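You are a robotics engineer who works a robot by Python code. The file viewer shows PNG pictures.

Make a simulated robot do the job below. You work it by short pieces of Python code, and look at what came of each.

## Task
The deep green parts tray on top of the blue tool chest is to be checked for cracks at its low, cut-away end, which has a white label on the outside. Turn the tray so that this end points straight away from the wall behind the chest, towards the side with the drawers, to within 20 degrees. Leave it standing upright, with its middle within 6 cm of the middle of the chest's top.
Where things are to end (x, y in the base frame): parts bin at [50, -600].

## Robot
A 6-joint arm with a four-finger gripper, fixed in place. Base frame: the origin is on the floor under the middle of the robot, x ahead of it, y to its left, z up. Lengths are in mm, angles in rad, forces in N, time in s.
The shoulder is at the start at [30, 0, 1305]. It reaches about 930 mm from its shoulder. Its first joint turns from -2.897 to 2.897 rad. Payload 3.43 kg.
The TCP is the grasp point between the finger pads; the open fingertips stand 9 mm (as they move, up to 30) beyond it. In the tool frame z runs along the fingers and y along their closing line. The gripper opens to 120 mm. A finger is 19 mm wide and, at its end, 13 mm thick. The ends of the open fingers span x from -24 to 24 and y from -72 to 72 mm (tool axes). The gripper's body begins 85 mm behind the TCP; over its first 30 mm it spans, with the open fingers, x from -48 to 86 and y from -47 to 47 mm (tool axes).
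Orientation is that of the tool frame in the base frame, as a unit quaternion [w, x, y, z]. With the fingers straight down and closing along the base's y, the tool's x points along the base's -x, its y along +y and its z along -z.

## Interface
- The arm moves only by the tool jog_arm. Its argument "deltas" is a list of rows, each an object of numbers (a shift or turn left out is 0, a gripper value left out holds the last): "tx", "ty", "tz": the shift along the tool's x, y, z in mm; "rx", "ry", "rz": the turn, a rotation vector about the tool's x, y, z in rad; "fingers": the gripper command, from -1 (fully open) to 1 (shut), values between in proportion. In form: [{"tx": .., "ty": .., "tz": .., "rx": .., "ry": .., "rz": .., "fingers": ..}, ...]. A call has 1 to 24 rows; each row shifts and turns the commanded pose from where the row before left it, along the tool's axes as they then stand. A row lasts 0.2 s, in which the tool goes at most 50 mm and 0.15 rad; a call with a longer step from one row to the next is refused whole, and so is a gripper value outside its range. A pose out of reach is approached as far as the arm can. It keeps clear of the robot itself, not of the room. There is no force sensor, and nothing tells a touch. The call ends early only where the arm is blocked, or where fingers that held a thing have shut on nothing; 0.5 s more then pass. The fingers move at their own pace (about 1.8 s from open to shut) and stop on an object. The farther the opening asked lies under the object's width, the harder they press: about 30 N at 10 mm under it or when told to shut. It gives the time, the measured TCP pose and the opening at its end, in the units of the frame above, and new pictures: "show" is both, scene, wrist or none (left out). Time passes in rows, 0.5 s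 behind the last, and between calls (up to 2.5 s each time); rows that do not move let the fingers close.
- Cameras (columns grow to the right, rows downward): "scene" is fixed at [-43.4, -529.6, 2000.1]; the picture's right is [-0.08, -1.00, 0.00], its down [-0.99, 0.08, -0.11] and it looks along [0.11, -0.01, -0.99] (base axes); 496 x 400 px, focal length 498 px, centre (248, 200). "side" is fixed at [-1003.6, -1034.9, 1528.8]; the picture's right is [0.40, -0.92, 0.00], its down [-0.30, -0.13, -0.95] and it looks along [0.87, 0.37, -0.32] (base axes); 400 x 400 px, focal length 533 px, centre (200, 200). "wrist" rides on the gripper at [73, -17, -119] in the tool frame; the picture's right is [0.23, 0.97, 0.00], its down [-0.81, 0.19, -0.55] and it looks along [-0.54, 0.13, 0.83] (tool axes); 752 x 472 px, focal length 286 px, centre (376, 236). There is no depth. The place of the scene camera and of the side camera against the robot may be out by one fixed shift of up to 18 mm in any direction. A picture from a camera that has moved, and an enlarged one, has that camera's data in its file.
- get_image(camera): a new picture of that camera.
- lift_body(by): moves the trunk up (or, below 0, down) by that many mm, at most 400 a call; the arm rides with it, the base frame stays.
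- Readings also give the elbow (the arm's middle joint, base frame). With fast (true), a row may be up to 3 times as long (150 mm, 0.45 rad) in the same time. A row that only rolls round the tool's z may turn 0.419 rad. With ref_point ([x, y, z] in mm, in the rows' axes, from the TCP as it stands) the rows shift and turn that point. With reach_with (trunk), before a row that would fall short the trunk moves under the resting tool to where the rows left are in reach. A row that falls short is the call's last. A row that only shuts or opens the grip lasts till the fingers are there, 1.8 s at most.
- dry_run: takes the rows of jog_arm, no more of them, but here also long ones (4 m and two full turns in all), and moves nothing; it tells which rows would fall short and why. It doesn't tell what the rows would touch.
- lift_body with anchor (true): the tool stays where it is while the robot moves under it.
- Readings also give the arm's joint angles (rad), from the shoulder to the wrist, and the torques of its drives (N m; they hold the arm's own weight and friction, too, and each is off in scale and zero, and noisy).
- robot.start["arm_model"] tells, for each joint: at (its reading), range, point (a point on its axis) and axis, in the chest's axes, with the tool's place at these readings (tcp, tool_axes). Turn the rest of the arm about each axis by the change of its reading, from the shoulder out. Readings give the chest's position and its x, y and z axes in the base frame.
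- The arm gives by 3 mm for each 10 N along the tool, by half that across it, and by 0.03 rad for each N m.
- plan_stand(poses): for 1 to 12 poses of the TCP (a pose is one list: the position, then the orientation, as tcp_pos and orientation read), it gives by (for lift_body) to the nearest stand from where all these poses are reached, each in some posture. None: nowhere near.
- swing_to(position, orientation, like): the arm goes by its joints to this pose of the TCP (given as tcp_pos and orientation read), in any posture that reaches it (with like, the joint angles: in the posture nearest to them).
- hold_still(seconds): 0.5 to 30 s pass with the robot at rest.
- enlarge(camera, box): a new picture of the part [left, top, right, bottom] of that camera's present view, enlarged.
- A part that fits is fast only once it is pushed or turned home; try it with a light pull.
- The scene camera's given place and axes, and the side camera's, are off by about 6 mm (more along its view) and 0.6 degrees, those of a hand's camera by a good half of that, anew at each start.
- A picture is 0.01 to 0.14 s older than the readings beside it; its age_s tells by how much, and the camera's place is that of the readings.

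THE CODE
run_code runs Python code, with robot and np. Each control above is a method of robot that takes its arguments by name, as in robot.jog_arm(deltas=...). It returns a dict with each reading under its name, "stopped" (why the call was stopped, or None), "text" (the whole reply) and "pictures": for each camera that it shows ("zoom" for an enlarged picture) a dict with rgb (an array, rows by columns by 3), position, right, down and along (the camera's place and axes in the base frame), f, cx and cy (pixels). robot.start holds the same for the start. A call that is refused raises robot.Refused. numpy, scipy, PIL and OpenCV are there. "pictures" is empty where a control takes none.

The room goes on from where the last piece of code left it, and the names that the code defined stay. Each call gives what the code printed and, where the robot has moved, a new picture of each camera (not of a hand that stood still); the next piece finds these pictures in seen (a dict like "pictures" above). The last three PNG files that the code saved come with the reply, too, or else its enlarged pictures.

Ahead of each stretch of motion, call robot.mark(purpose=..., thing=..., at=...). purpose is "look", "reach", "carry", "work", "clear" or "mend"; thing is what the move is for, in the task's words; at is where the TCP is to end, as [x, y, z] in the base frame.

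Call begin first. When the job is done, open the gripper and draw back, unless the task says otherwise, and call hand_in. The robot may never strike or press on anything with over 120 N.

Request:
begin()

```text
The code runs in /workdir/runs/start0.
time: 0.0
tcp_pos: [210.4, -213.1, 1195.7]
orientation: [0.0, 0.0, 1.0, -0.001]
finger_gap: 119.5
joint angles: [0.866, -0.019, 0.0, 2.416, 0.0, 0.745, -0.866]
joint torques: [-0.42, -7.97, -0.12, -6.94, -0.03, -0.07, -0.06]
elbow: [48.5, -24.2, 1658.3]
trunk travel left (down, up): [-216.0, 224.0]
chest position: [0.2, -0.9, 1304.6]
chest axes: [[1.0, 0.0, 0.0], [0.0, 1.0, 0.0], [0.0, 0.0, 1.0]]
at 0 s; pictures: scene, wrist, side
```

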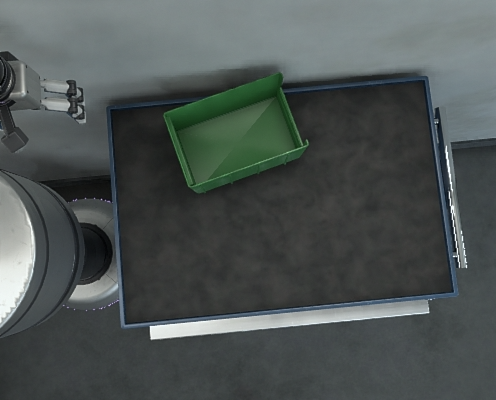

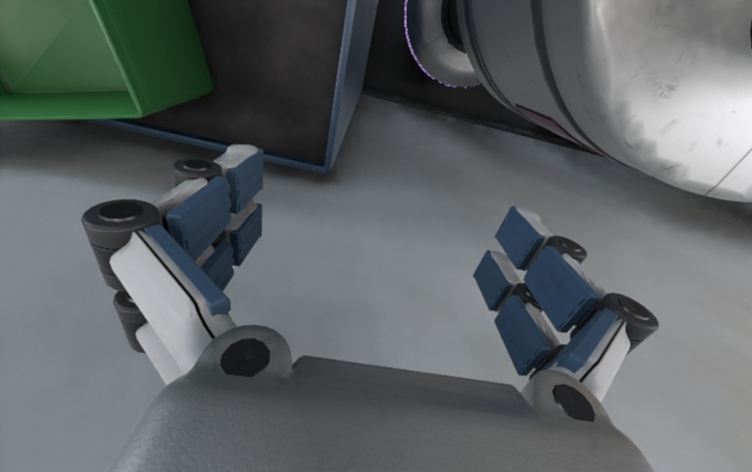

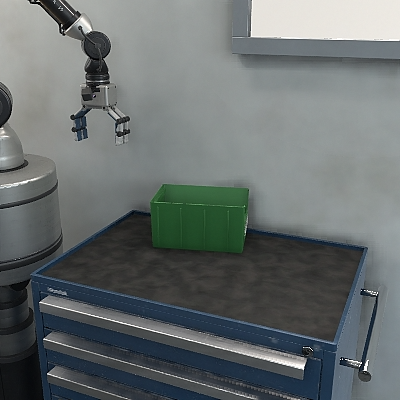

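```python
import json
from PIL import Image
s=robot.start
print(s.keys())
print(s['text'])
print(json.dumps(s['arm_model'],default=lambda o:np.array(o).tolist()))
for k,p in s['pictures'].items():
    print(k,{a:b for a,b in p.items() if a!='rgb'})
z1=robot.enlarge(camera='scene',box=[150,55,325,205])['pictures']['zoom']
z2=robot.enlarge(camera='side',box=[135,165,265,270])['pictures']['zoom']
for z in (z1,z2): print({a:b for a,b in z.items() if a!='rgb'}, z['rgb'].shape)
```

```text
dict_keys(['stopped', 'text', 'time', 'tcp_pos', 'orientation', 'finger_gap', 'joint angles', 'joint torques', 'elbow', 'trunk travel left (down, up)', 'chest position', 'chest axes', 'pictures', 'arm_model'])
time: 0.0
tcp_pos: [210.4, -213.1, 1195.7]
orientation: [0.0, 0.0, 1.0, -0.001]
finger_gap: 119.5
joint angles: [0.866, -0.019, 0.0, 2.416, 0.0, 0.745, -0.866]
joint torques: [-0.42, -7.97, -0.12, -6.94, -0.03, -0.07, -0.06]
elbow: [48.5, -24.2, 1658.3]
trunk travel left (down, up): [-216.0, 224.0]
chest position: [0.2, -0.9, 1304.6]
chest axes: [[1.0, 0.0, 0.0], [0.0, 1.0, 0.0], [0.0, 0.0, 1.0]]
{"at": [0.86533, -0.0199, 0.0, 2.41571, -0.00017, 0.74578, -0.86533], "range": [[-2.86234, 2.86234], [-1.46608, 2.05949], [0.0, 0.0], [0.03491, 2.56563], [-2.86234, 2.86234], [-2.00713, 2.00713], [-3.00197, 3.00197]], "point": [[30.0, 0.0, -163.8], [30.0, 0.0, 0.0], [28.6, 1.6, 106.1], [49.4, -22.8, 354.3], [113.0, -97.5, 302.7], [210.7, -212.2, 139.6], [210.7, -212.2, 69.6]], "axis": [[0.0, 0.0, -1.0], [0.7614, 0.6483, 0.0], [0.0, 0.0, 0.0], [0.7614, 0.6483, 0.0], [0.4399, -0.5166, -0.7345], [0.7613, 0.6484, -0.0001], [0.0, -0.0001, -1.0]], "slides": [false, false, false, false, false, false, false], "tcp": [210.7, -212.2, -108.4], "tool_axes": [[-1.0, -0.0001, 0.0], [-0.0001, 1.0, -0.0001],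 [0.0, -0.0001, -1.0]]}
scene {'position': array([ -43.4, -529.6, 2000.1]), 'right': array([-0.0847, -0.9964,  0.    ]), 'down': array([-0.9902,  0.0842, -0.1115]), 'along': array([ 0.1111, -0.0095, -0.9938]), 'f': 497.8, 'cx': 248.0, 'cy': 200.0, 'age_s': 0.047}
wrist {'position': array([ 137.5, -229.8, 1315.5]), 'right': array([-2.297e-01,  9.732e-01, -5.000e-04]), 'down': array([0.8113, 0.1918, 0.5522]), 'along': array([ 0.5375,  0.1264, -0.8337]), 'f': 285.5, 'cx': 376.0, 'cy': 236.0, 'age_s': 0.044}
side {'position': array([-1003.6, -1034.9,  1528.8]), 'right': array([ 0.3961, -0.9182,  0.    ]), 'down': array([-0.2983, -0.1287, -0.9458]), 'along': array([ 0.8684,  0.3746, -0.3248]), 'f': 533.0, 'cx': 200.0, 'cy': 200.0, 'age_s': 0.057}
{'position': array([ -43.4, -529.6, 2000.1]), 'right': array([-0.0847, -0.9964,  0.    ]), 'down': array([-0.9902,  0.0842, -0.1115]), 'along': array([ 0.1111, -0.0095, -0.9938]), 'f': 1327.4, 'cx': 276.0, 'cy': 386.7, 'age_s': 0.047} (400, 496, 3)
{'position': array([-1003.6, -1034.9,  1528.8]), 'right': array([ 0.3961, -0.9182,  0.    ]), 'down': array([-0.2983, -0.1287, -0.9458]), 'along': array([ 0.8684,  0.3746, -0.3248]), 'f': 1639.9, 'cx': 200.0, 'cy': 146.2, 'age_s': 0.057} (400, 400, 3)
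at 0 s; pictures: 002_zoom.png, 003_zoom.png
```

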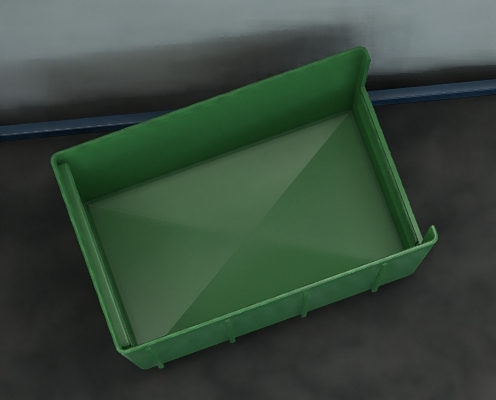

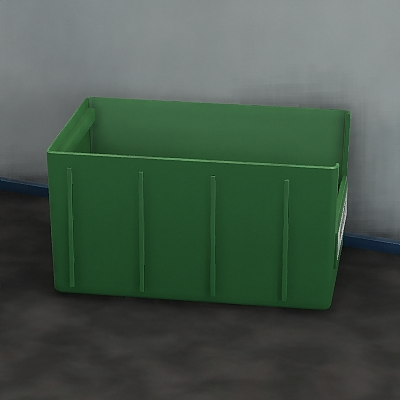

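```python
np.set_printoptions(precision=3,suppress=True)
def ray(p,u,v):
    d=np.array(p['along'])+np.array(p['right'])*(u-p['cx'])/p['f']+np.array(p['down'])*(v-p['cy'])/p['f']
    return np.array(p['position'],float),d/np.linalg.norm(d)
def tri(*rs):
    A=np.zeros((3,3));b=np.zeros(3)
    for o,d in rs:
        M=np.eye(3)-np.outer(d,d);A+=M;b+=M@o
    x=np.linalg.solve(A,b)
    return x,[round(float(np.linalg.norm(np.cross(x-o,d))),1) for o,d in rs]
def onz(p,u,v,z):
    o,d=ray(p,u,v);return o+d*(z-o[2])/d[2]
def proj(p,x):
    d=np.array(x)-p['position'];w=d@p['along']
    return np.array([p['cx']+p['f']*(d@p['right'])/w,p['cy']+p['f']*(d@p['down'])/w])
for n,a,b in [('A',(54,157),(88,98)),('B',(119,350),(48,152)),('C',(365,47),(349,111)),('D',(437,238),(337,167))]:
    print(n,tri(ray(z1,*a),ray(z2,*b)))
for n,a,b in [('Bb',(143,369),(55,291)),('Db',(414,274),(330,309))]:
    print(n,tri(ray(z1,*a),ray(z2,*b)))
sc=s['pictures']['scene'];sd=s['pictures']['side'];wr=s['pictures']['wrist']
cs=[]
for a,b in [((108,106),(133,210)),((428,75),(367,248)),((458,296),(337,347)),((122,328),(31,276))]:
    r=tri(ray(sc,*a),ray(sd,*b));print(r);cs.append(r[0])
print(np.mean(cs,0))
print(tri(ray(sc,108,106),ray(sd,133,210),ray(wr,329,173)))
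print(tri(ray(z1,54,157),ray(z2,88,98),ray(wr,141,116)))
za=robot.enlarge(camera='scene',box=[150,95,230,200])['pictures']['zoom']
zb=robot.enlarge(camera='scene',box=[250,65,330,165])['pictures']['zoom']
zc=robot.enlarge(camera='wrist',box=[0,0,280,180])['pictures']['zoom']
```

```text
A (array([ 230.498, -396.273, 1097.91 ]), [1.5, 1.5])
B (array([  91.248, -431.451, 1096.548]), [1.7, 1.7])
C (array([ 291.482, -619.174, 1096.591]), [2.2, 2.2])
D (array([ 150.644, -656.249, 1096.534]), [2.2, 2.2])
Bb (array([  92.356, -434.798,  974.989]), [3.0, 3.0])
Db (array([ 150.123, -653.383,  974.291]), [1.6, 1.6])
(array([ 291.837, -260.966,  983.368]), [2.6, 2.6])
(array([ 302.982, -937.902,  977.094]), [5.6, 5.6])
(array([-161.391, -941.716,  975.976]), [5.0, 5.0])
(array([-166.518, -263.87 ,  979.539]), [2.2, 2.2])
[  66.727 -601.113  978.994]
(array([ 285.548, -260.357,  982.824]), [8.0, 2.7, 10.0])
(array([ 226.789, -394.413, 1094.079]), [6.0, 4.7, 9.8])
at 0 s; pictures: 004_zoom.png, 005_zoom.png, 006_zoom.png
```

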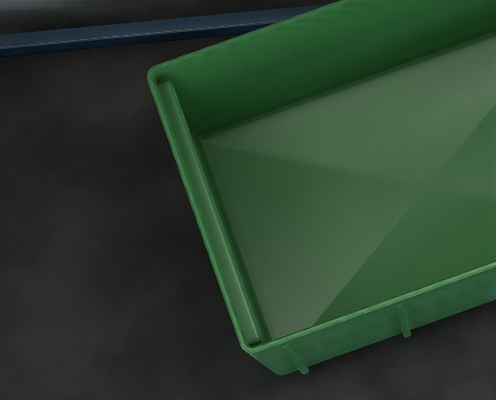

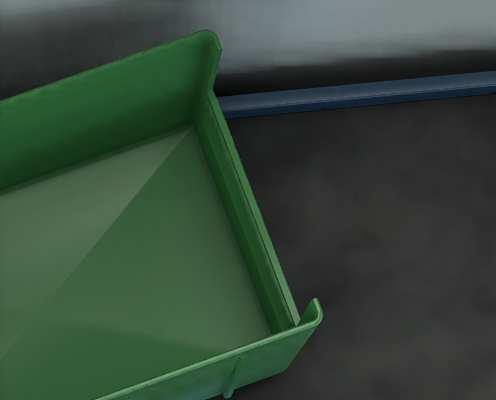

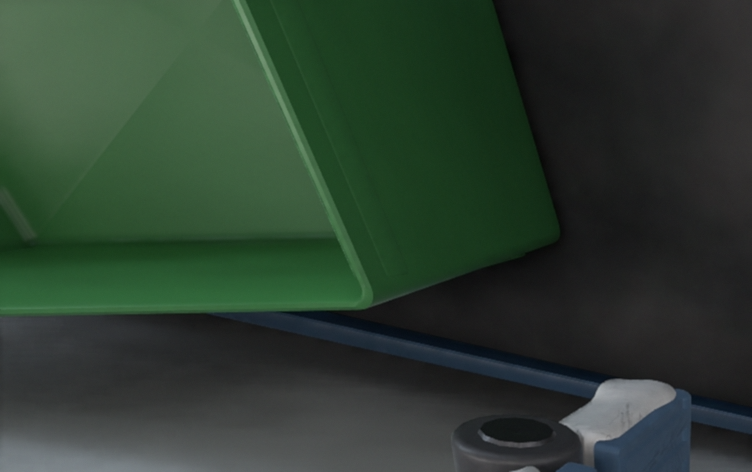

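```python
from scipy.spatial.transform import Rotation as Rot
from scipy.optimize import least_squares
P={'A':np.array([230.5,-396.3,1097]),'B':np.array([91.2,-431.5,1097]),'C':np.array([291.5,-619.2,1097]),'D':np.array([150.6,-656.2,1097])}
obs=[(cs[0],ray(wr,329,173)),(P['A'],ray(zc,370,304)),(np.array([229.5,-398,974.5]),ray(zc,558,241))]
def res(t):
    return np.concatenate([np.cross(x+t-o,d) for x,(o,d) in obs]+[t*0.15])
r=least_squares(res,np.zeros(3));print(r.x,r.fun)
# ribs along wall B-D
u=(P['D']-P['B']);L=np.linalg.norm(u);u/=L;n=np.array([u[1],-u[0],0]);print(L,u,n,np.degrees(np.arctan2(u[1],u[0])))
for a,b in [((150,349),(69,169)),((227,319),(141,172)),((305,292),(213,177)),((384,264),(287,180))]:
    x,e=tri(ray(z1,*a),ray(z2,*b));print((x-P['B'])@u,(x-P['B'])@n,x[2],e)
def Rq(q): return Rot.from_quat([q[1],q[2],q[3],q[0]])
R0=Rot.from_matrix(np.diag([-1.,1,-1]))
def Ryaw(deg): return Rot.from_euler('z',deg,degrees=True)*R0
def rows_for(p0,Rs,way):
    rows=[];p=np.array(p0,float);R=Rs
    for (pp,RR,f) in way:
        t=R.inv().apply(np.array(pp)-p);rv=(R.inv()*RR).as_rotvec()
        d=dict(tx=t[0],ty=t[1],tz=t[2],rx=rv[0],ry=rv[1],rz=rv[2])
        d={k:float(v) for k,v in d.items()}
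        if f is not None:d['fingers']=float(f)
        rows.append(d);p=np.array(pp,float);R=RR
    return rows
way=[([104,-533,1165],Ryaw(-75),0),([104,-533,1088],Ryaw(-75),0),([104,-533,1125],Ryaw(-75),0),([61,-528,1125],Ryaw(-179.9),0),([61,-528,1088],Ryaw(-179.9),0),([61,-528,1200],Ryaw(-179.9),0)]
print(robot.dry_run(deltas=rows_for(s['tcp_pos'],Rq(s['orientation']),way))['text'])
zd=robot.enlarge(camera='side',box=[60,70,145,155])['pictures']['zoom']
ze=robot.enlarge(camera='scene',box=[0,55,110,155])['pictures']['zoom']
T=np.array(s['tcp_pos'])
for dx in(-14.5,14.5):
  for dy in(-66,66):
    x=T+[dx,dy,-9];print(dx,dy,proj(zd,x),proj(ze,x))
```

```text
[-10.706   3.306 -10.362] [ 0.524  1.454  0.101  0.79  -0.372  0.55  -1.37  -0.581 -0.044 -1.606
  0.496 -1.554]
232.41869546144522 [ 0.256 -0.967  0.   ] [-0.967 -0.256  0.   ] -75.19244479464967
18.890836579609008 4.709249315018208 1084.7929087744176 [2.5, 2.5]
76.75272404522326 2.6807918563391264 1084.7051260305839 [2.1, 2.1]
134.65530785304534 2.7987176702643675 1083.725089494952 [2.0, 2.0]
193.49683732555707 2.7949136501183514 1084.4887043290728 [2.0, 2.0]
every row is in reach
-14.5 -66 [276.522 382.063] [346.605 280.655]
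-14.5 66 [ 84.588 361.025] [ 30.612 306.824]
14.5 -66 [302.83  371.173] [343.242 213.399]
14.5 66 [113.234 350.842] [ 28.463 239.366]
at 0 s; pictures: scene, wrist, side, 008_zoom.png, 009_zoom.png
```

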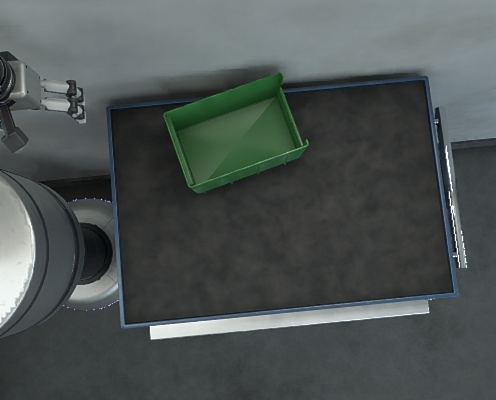

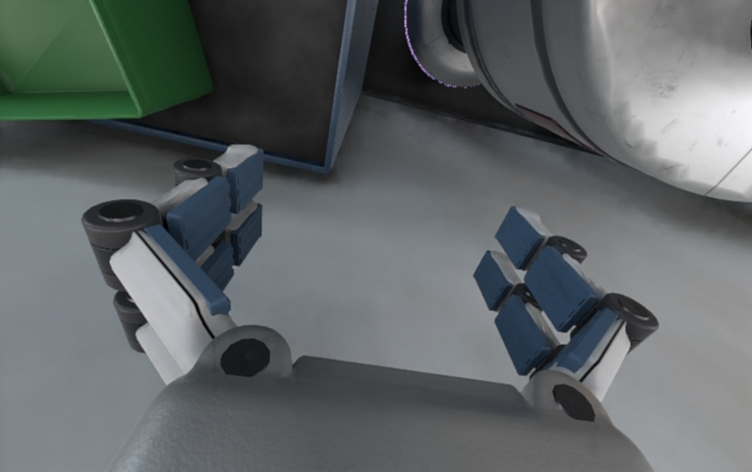

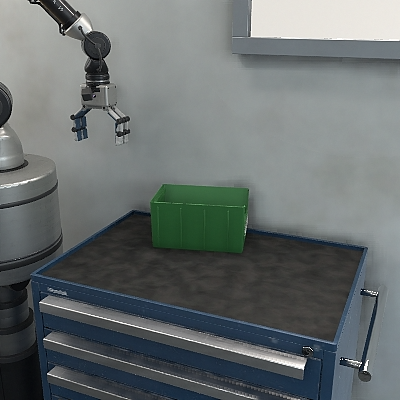

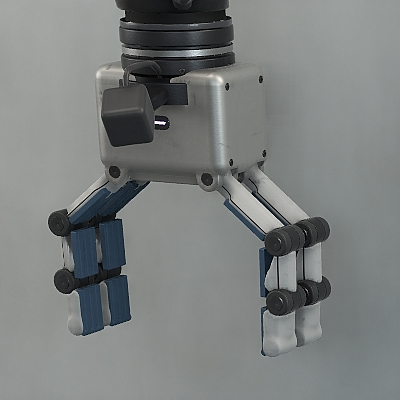

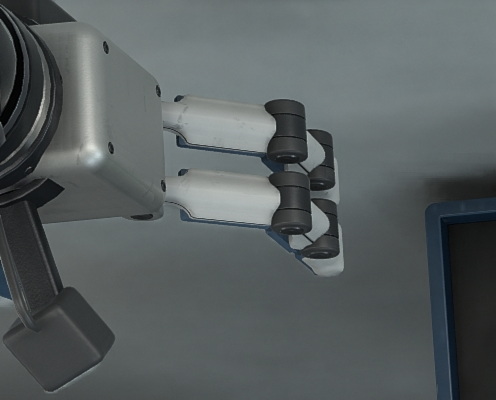

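```python
print(tri(ray(zd,277,354),ray(ze,332,252))[0]-(T+[-14.5,-66,-9]))
def sm(x): x=np.clip(x,0,1);return x*x*(3-2*x)
p0=np.array(s['tcp_pos']);p1=np.array([107,-533,1150.])
N=13
way=[]
for i in range(1,N+1):
    a=sm(i/N);p=p0+(p1-p0)*a;p[2]=p0[2]+(p1[2]-p0[2])*sm((i/N-0.35)/0.65)
    way.append((p,Ryaw(-75.2*a),-1+1.1*min(1,i/(N-3))))
robot.mark(purpose='reach',thing='green parts tray',at=[107,-533,1082])
r=robot.jog_arm(deltas=rows_for(p0,Rq(s['orientation']),way))
print(r['text'])
```

```text
[ 7.641  1.994 14.597]
Traceback (most recent call last):
  File "code4", line 11, in <module>
    r=robot.jog_arm(deltas=rows_for(p0,Rq(s['orientation']),way))
Refused: row 7 steps farther than a row can; nothing moved
at 0 s; pictures: scene, wrist, side
```

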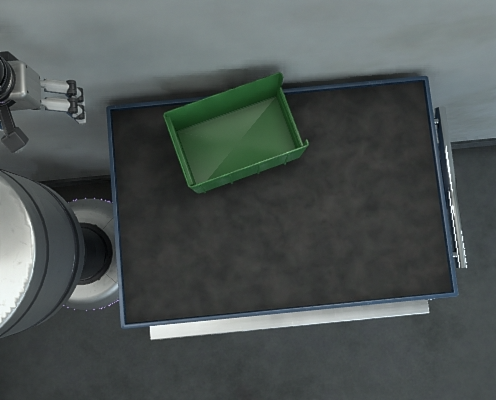

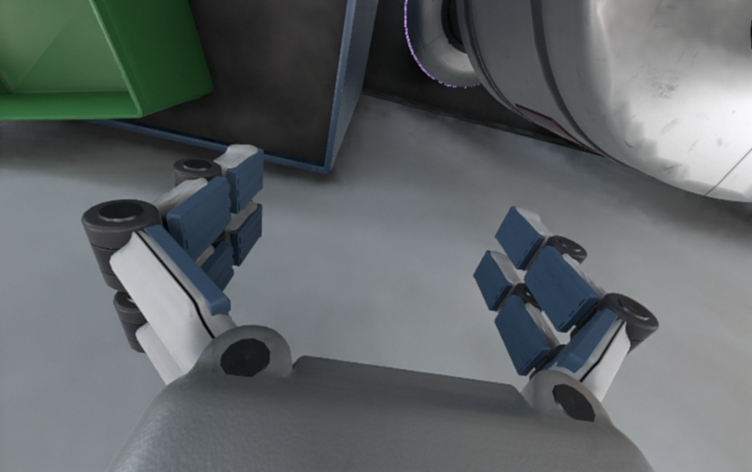

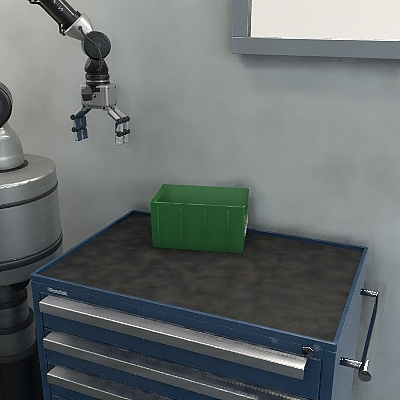

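```python
p1=np.array([109,-533,1145.])
N=14
way=[]
for i in range(1,N+1):
    a=sm(i/N);p=p0+(p1-p0)*a;p[2]=p0[2]+(p1[2]-p0[2])*sm((i/N-0.35)/0.65)
    way.append((p,Ryaw(-75.2*a),-1+1.1*min(1,i/(N-3))))
robot.mark(purpose='reach',thing='green parts tray',at=[109,-533,1080])
r=robot.jog_arm(deltas=rows_for(p0,Rq(s['orientation']),way))
print(r['text'])
```

```text
time: 3.3
tcp_pos: [109.9, -533.9, 1145.8]
orientation: [-0.001, 0.609, 0.793, 0.004]
finger_gap: 53.8
joint angles: [1.426, 0.689, 0.0, 1.506, 0.005, 0.953, -0.119]
joint torques: [-0.34, -21.82, -0.04, -7.5, -0.09, -0.12, -0.08]
elbow: [67.6, -250.2, 1553.8]
joints allow a turn about the tool's z of: [2.967, -2.793]
trunk travel left (down, up): [-216.0, 224.0]
chest position: [0.3, -1.0, 1304.6]
chest axes: [[1.0, 0.0, -0.0001], [0.0, 1.0, 0.0001], [0.0001, -0.0001, 1.0]]
at 3 s; pictures: scene, wrist, side
```

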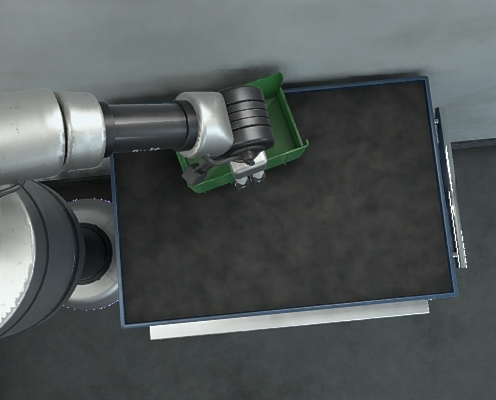

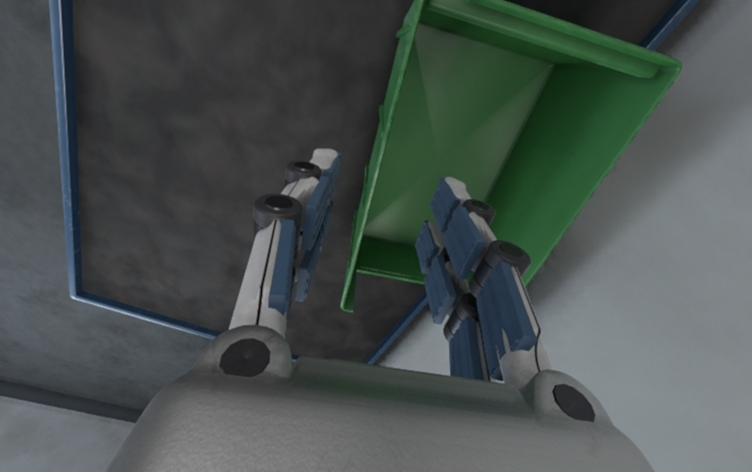

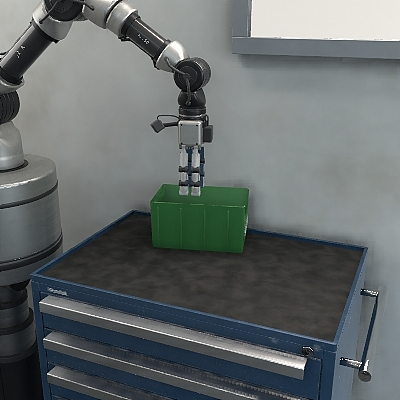

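```python
w2=seen['wrist']
print(tri(ray(zc,371,304),ray(w2,681,64)))
for uv in [(681,64),(419,0),(396,70),(380,150),(360,220),(344,308)]:
    print(uv,onz(w2,*uv,1085))
for uv in [(400,33),(382,108),(367,168),(355,214)]:
    print('rib',uv,onz(w2,*uv,1073))
print('chest corner',onz(w2,70,298,965))
zf=robot.enlarge(camera='side',box=[145,140,255,255])['pictures']['zoom']
zg=robot.enlarge(camera='wrist',box=[260,0,560,330])['pictures']['zoom']
print(proj(zf,r['tcp_pos']))
```

```text
(array([ 222.548, -394.115, 1085.022]), [1.8, 1.8])
(681, 64) [ 224.77  -394.328 1085.   ]
(419, 0) [  84.413 -439.341 1085.   ]
(396, 70) [  89.575 -470.308 1085.   ]
(380, 150) [ 102.886 -512.779 1085.   ]
(360, 220) [ 114.54  -564.325 1085.   ]
(344, 308) [ 142.833 -653.316 1085.   ]
rib (400, 33) [  83.568 -454.273 1073.   ]
rib (382, 108) [  93.307 -492.304 1073.   ]
rib (367, 168) [ 102.815 -531.066 1073.   ]
rib (355, 214) [ 111.451 -567.831 1073.   ]
chest corner [-172.467 -945.049  965.   ]
[172.519 158.85 ]
at 3 s; pictures: 015_zoom.png, 016_zoom.png
```

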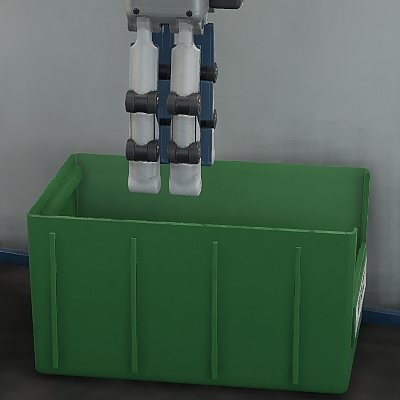

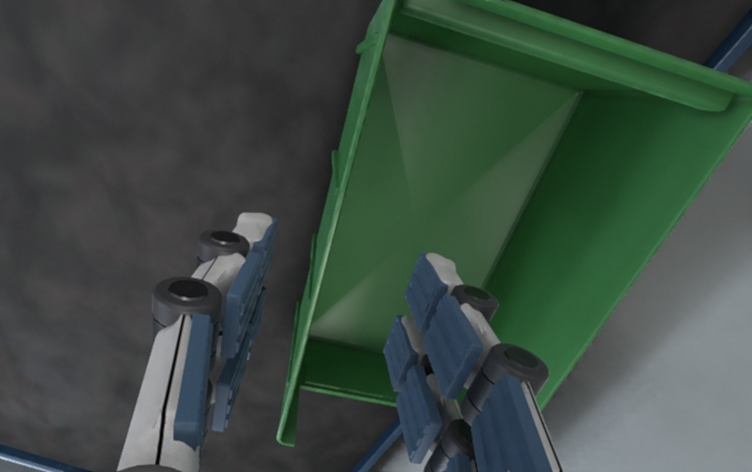

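```python
cp=p1.copy();cR=Ryaw(-75.2)
pg=np.array([108,-534,1066.])
N=5
way=[(cp+(pg-cp)*sm(i/N),cR,0.1+0.3*i/N) for i in range(1,N+1)]+[(pg,cR,1.0)]
robot.mark(purpose='reach',thing='green parts tray',at=pg.tolist())
r=robot.jog_arm(deltas=rows_for(cp,cR,way));cp=pg.copy()
print(r['text'])
zf=robot.enlarge(camera='side',box=[135,150,265,270])['pictures']['zoom']
```

```text
time: 5.8
tcp_pos: [107.6, -533.6, 1066.2]
orientation: [-0.001, 0.611, 0.791, 0.002]
finger_gap: 3.3
joint angles: [1.428, 0.822, 0.0, 1.538, 0.002, 0.787, -0.113]
joint torques: [-1.68, -22.31, 0.01, -6.99, 0.32, -0.09, -0.24]
elbow: [71.9, -278.9, 1519.5]
joints allow a turn about the tool's z of: [3.142, -2.793]
trunk travel left (down, up): [-216.0, 224.0]
chest position: [-0.1, -1.0, 1304.6]
chest axes: [[1.0, 0.0, 0.0003], [0.0, 1.0, 0.0], [-0.0003, 0.0, 1.0]]
at 6 s; pictures: scene, wrist, side, 018_zoom.png
```

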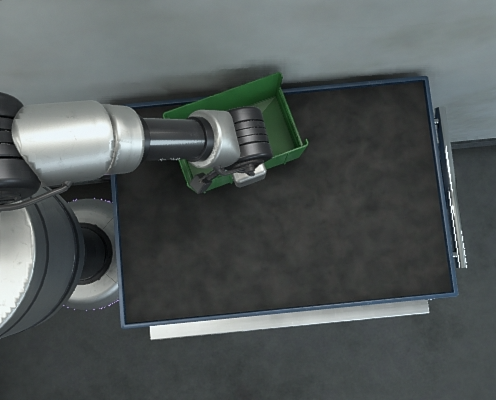

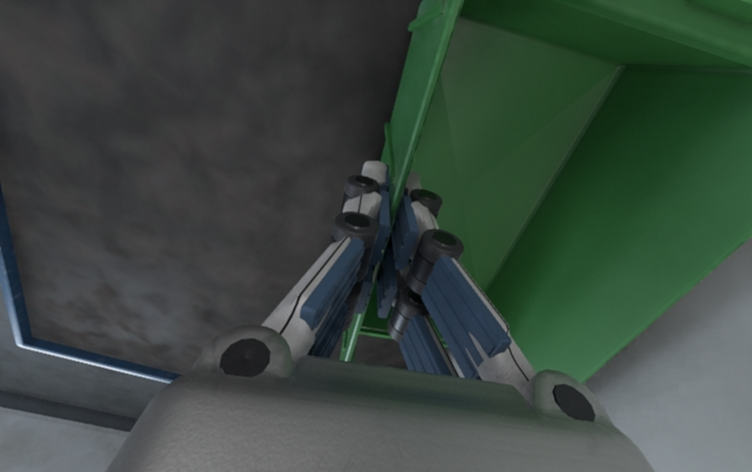

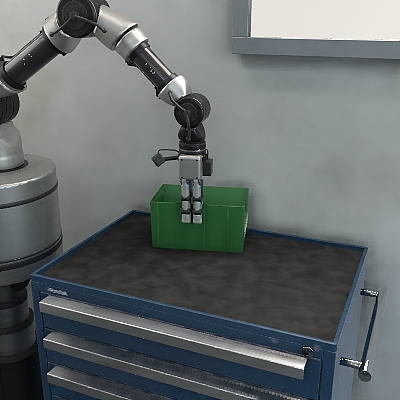

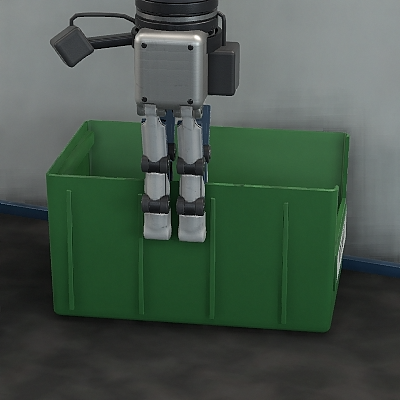

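```python
pf=np.array([64,-529,1066.])
N=24;way=[]
cor=np.array([v+[-8,2,0] for v in P.values()])-pg
for i in range(1,N+1):
    a=sm((i-2)/19.5);b=sm((i-1)/12)
    h=30*sm(i/4)*(1-sm((i-18)/6))
    p=pg+(pf-pg)*b+[0,0,h]
    way.append((p,Ryaw(-75.2-104.8*a),1.0))
    c=Rot.from_euler('z',-104.8*a,degrees=True).apply(cor)+p
    assert c[:,0].max()<285,(i,c)
rows=rows_for(cp,cR,way)
print(max(abs(x['rz']) for x in rows))
d=robot.dry_run(deltas=rows)['text'];print(d)
assert 'every row' in d
robot.mark(purpose='carry',thing='green parts tray',at=pf.tolist())
r=robot.jog_arm(deltas=rows);cp=pf.copy();cR=way[-1][1]
print(r['text'])
zf=robot.enlarge(camera='side',box=[135,160,275,300])['pictures']['zoom']
```

```text
0.14048454349443315
every row is in reach
time: 11.0
tcp_pos: [65.1, -528.4, 1067.2]
orientation: [0.003, 1.0, 0.001, 0.001]
finger_gap: 3.3
joint angles: [1.504, 0.789, 0.0, 1.602, 0.002, 0.74, 1.632]
joint torques: [-0.28, -21.65, -0.11, -7.37, 0.04, 0.0, -0.17]
elbow: [45.2, -279.6, 1528.8]
joints allow a turn about the tool's z of: [1.396, -4.538]
trunk travel left (down, up): [-216.0, 224.0]
chest position: [0.3, -1.1, 1304.6]
chest axes: [[1.0, 0.0, -0.0001], [0.0, 1.0, 0.0002], [0.0001, -0.0002, 1.0]]
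at 11 s; pictures: scene, wrist, side, 022_zoom.png
```

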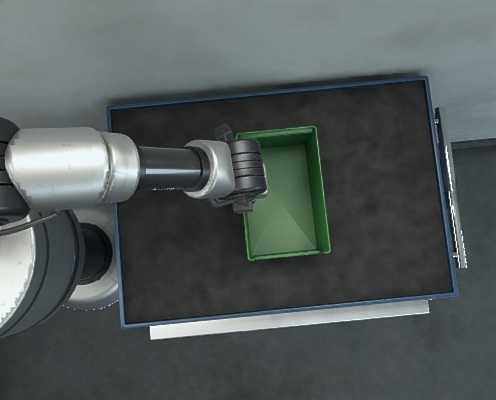

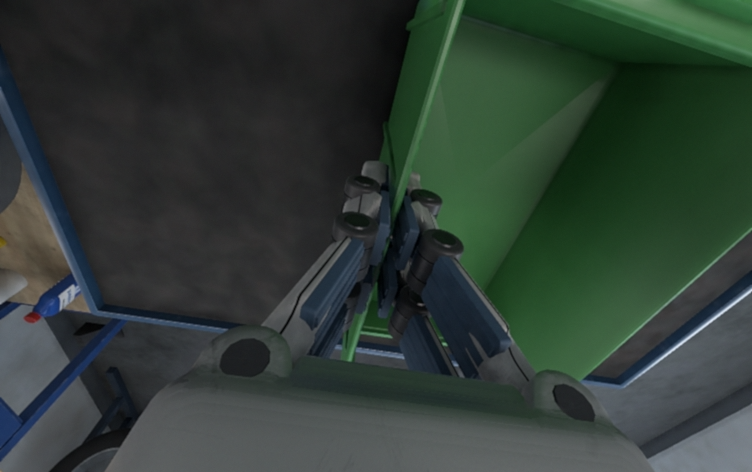

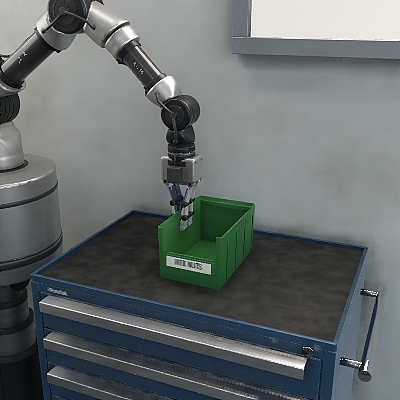

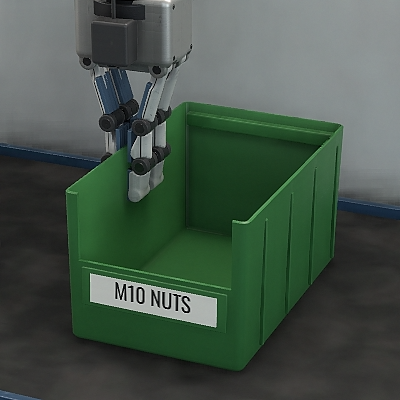

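```python
for a,b in [((249,260),(68,190)),((330,252),(243,224)),((316,126),(342,126))]:
    print(tri(ray(seen['scene'],*a),ray(zf,*b)))
pe=np.array([64,-529,1220.])
robot.mark(purpose='clear',thing='green parts tray',at=pe.tolist())
N=7
way=[(cp,cR,0.1)]+[(cp+(pe-cp)*sm(i/N),cR,0.1-1.1*max(0,i-2)/(N-2)) for i in range(1,N+1)]
r=robot.jog_arm(deltas=rows_for(cp,cR,way));cp=pe.copy()
print(r['text'])
z3=robot.enlarge(camera='scene',box=[190,110,370,280])['pictures']['zoom']
z4=robot.enlarge(camera='side',box=[135,160,275,300])['pictures']['zoom']
```

```text
(array([ -51.823, -529.134, 1099.179]), [1.9, 1.9])
(array([ -50.843, -673.823, 1095.851]), [4.4, 4.4])
(array([ 183.538, -672.704, 1095.359]), [3.5, 3.5])
time: 13.7
tcp_pos: [63.8, -527.6, 1220.4]
orientation: [0.0, 1.0, 0.002, -0.001]
finger_gap: 119.7
joint angles: [1.506, 0.564, 0.0, 1.48, 0.0, 1.096, 1.632]
joint torques: [-0.17, -19.45, 0.1, -8.94, 0.01, -0.03, -0.05]
elbow: [44.5, -219.8, 1583.9]
joints allow a turn about the tool's z of: [1.222, -4.538]
trunk travel left (down, up): [-216.0, 224.0]
chest position: [0.2, -1.0, 1304.6]
chest axes: [[1.0, 0.0, 0.0], [0.0, 1.0, 0.0001], [0.0, -0.0001, 1.0]]
at 14 s; pictures: scene, wrist, side, 025_zoom.png, 026_zoom.png
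```

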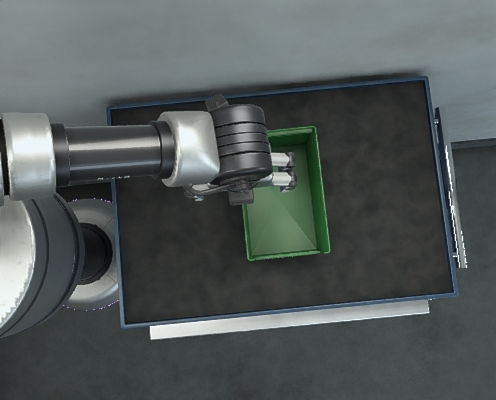

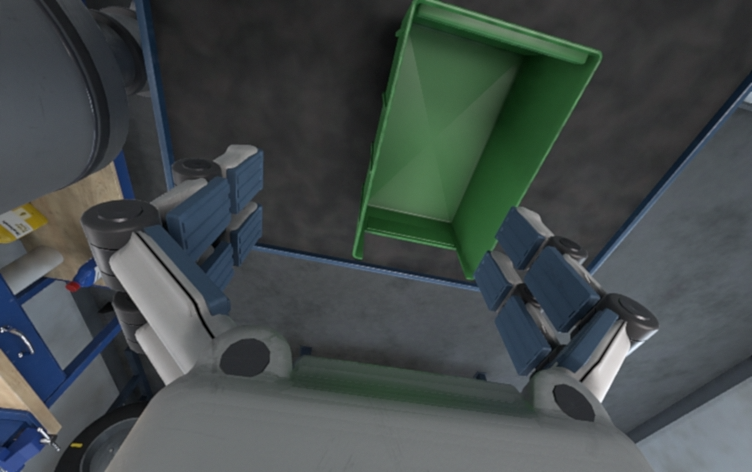

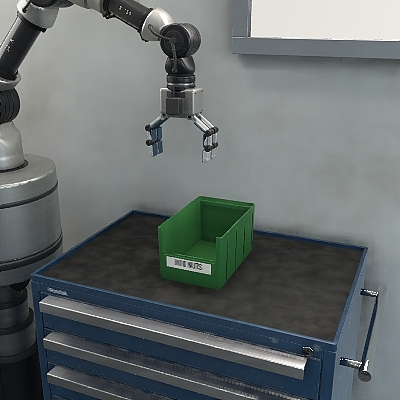

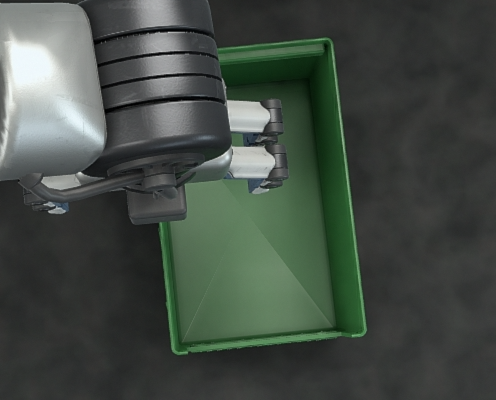

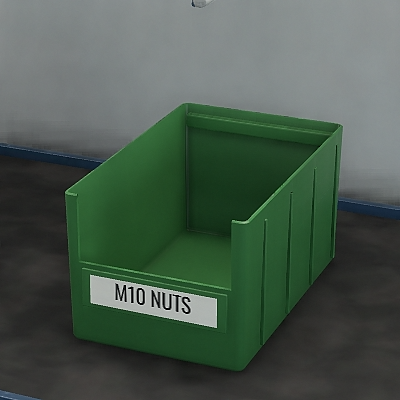

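```python
q=[tri(ray(z3,*a),ray(z4,*b))[0] for a,b in [((174,353),(68,191)),((365,334),(243,224)),((331,40),(342,126))]]
m=(q[0]+q[2])/2;d=q[1]-q[2]
print(q,'middle',m,'vs chest',m[:2]-np.mean(cs,0)[:2],'heading',np.degrees(np.arctan2(d[1],d[0])))
w=seen['wrist'];print('wrist middle',(onz(w,601,53,1085)+onz(w,355,258,1085))/2)
```

```text
[array([ -51.631, -528.628, 1098.2  ]), array([ -50.621, -673.548, 1095.688]), array([ 182.195, -672.108, 1095.474])] middle [  65.282 -600.368 1096.837] vs chest [-1.445  0.745] heading -179.64554979971234
wrist middle [  54.72  -605.511 1085.   ]
at 14 s; pictures: none, as the robot has not moved
```

Request:
hand_in()

```text
Handed in.
```

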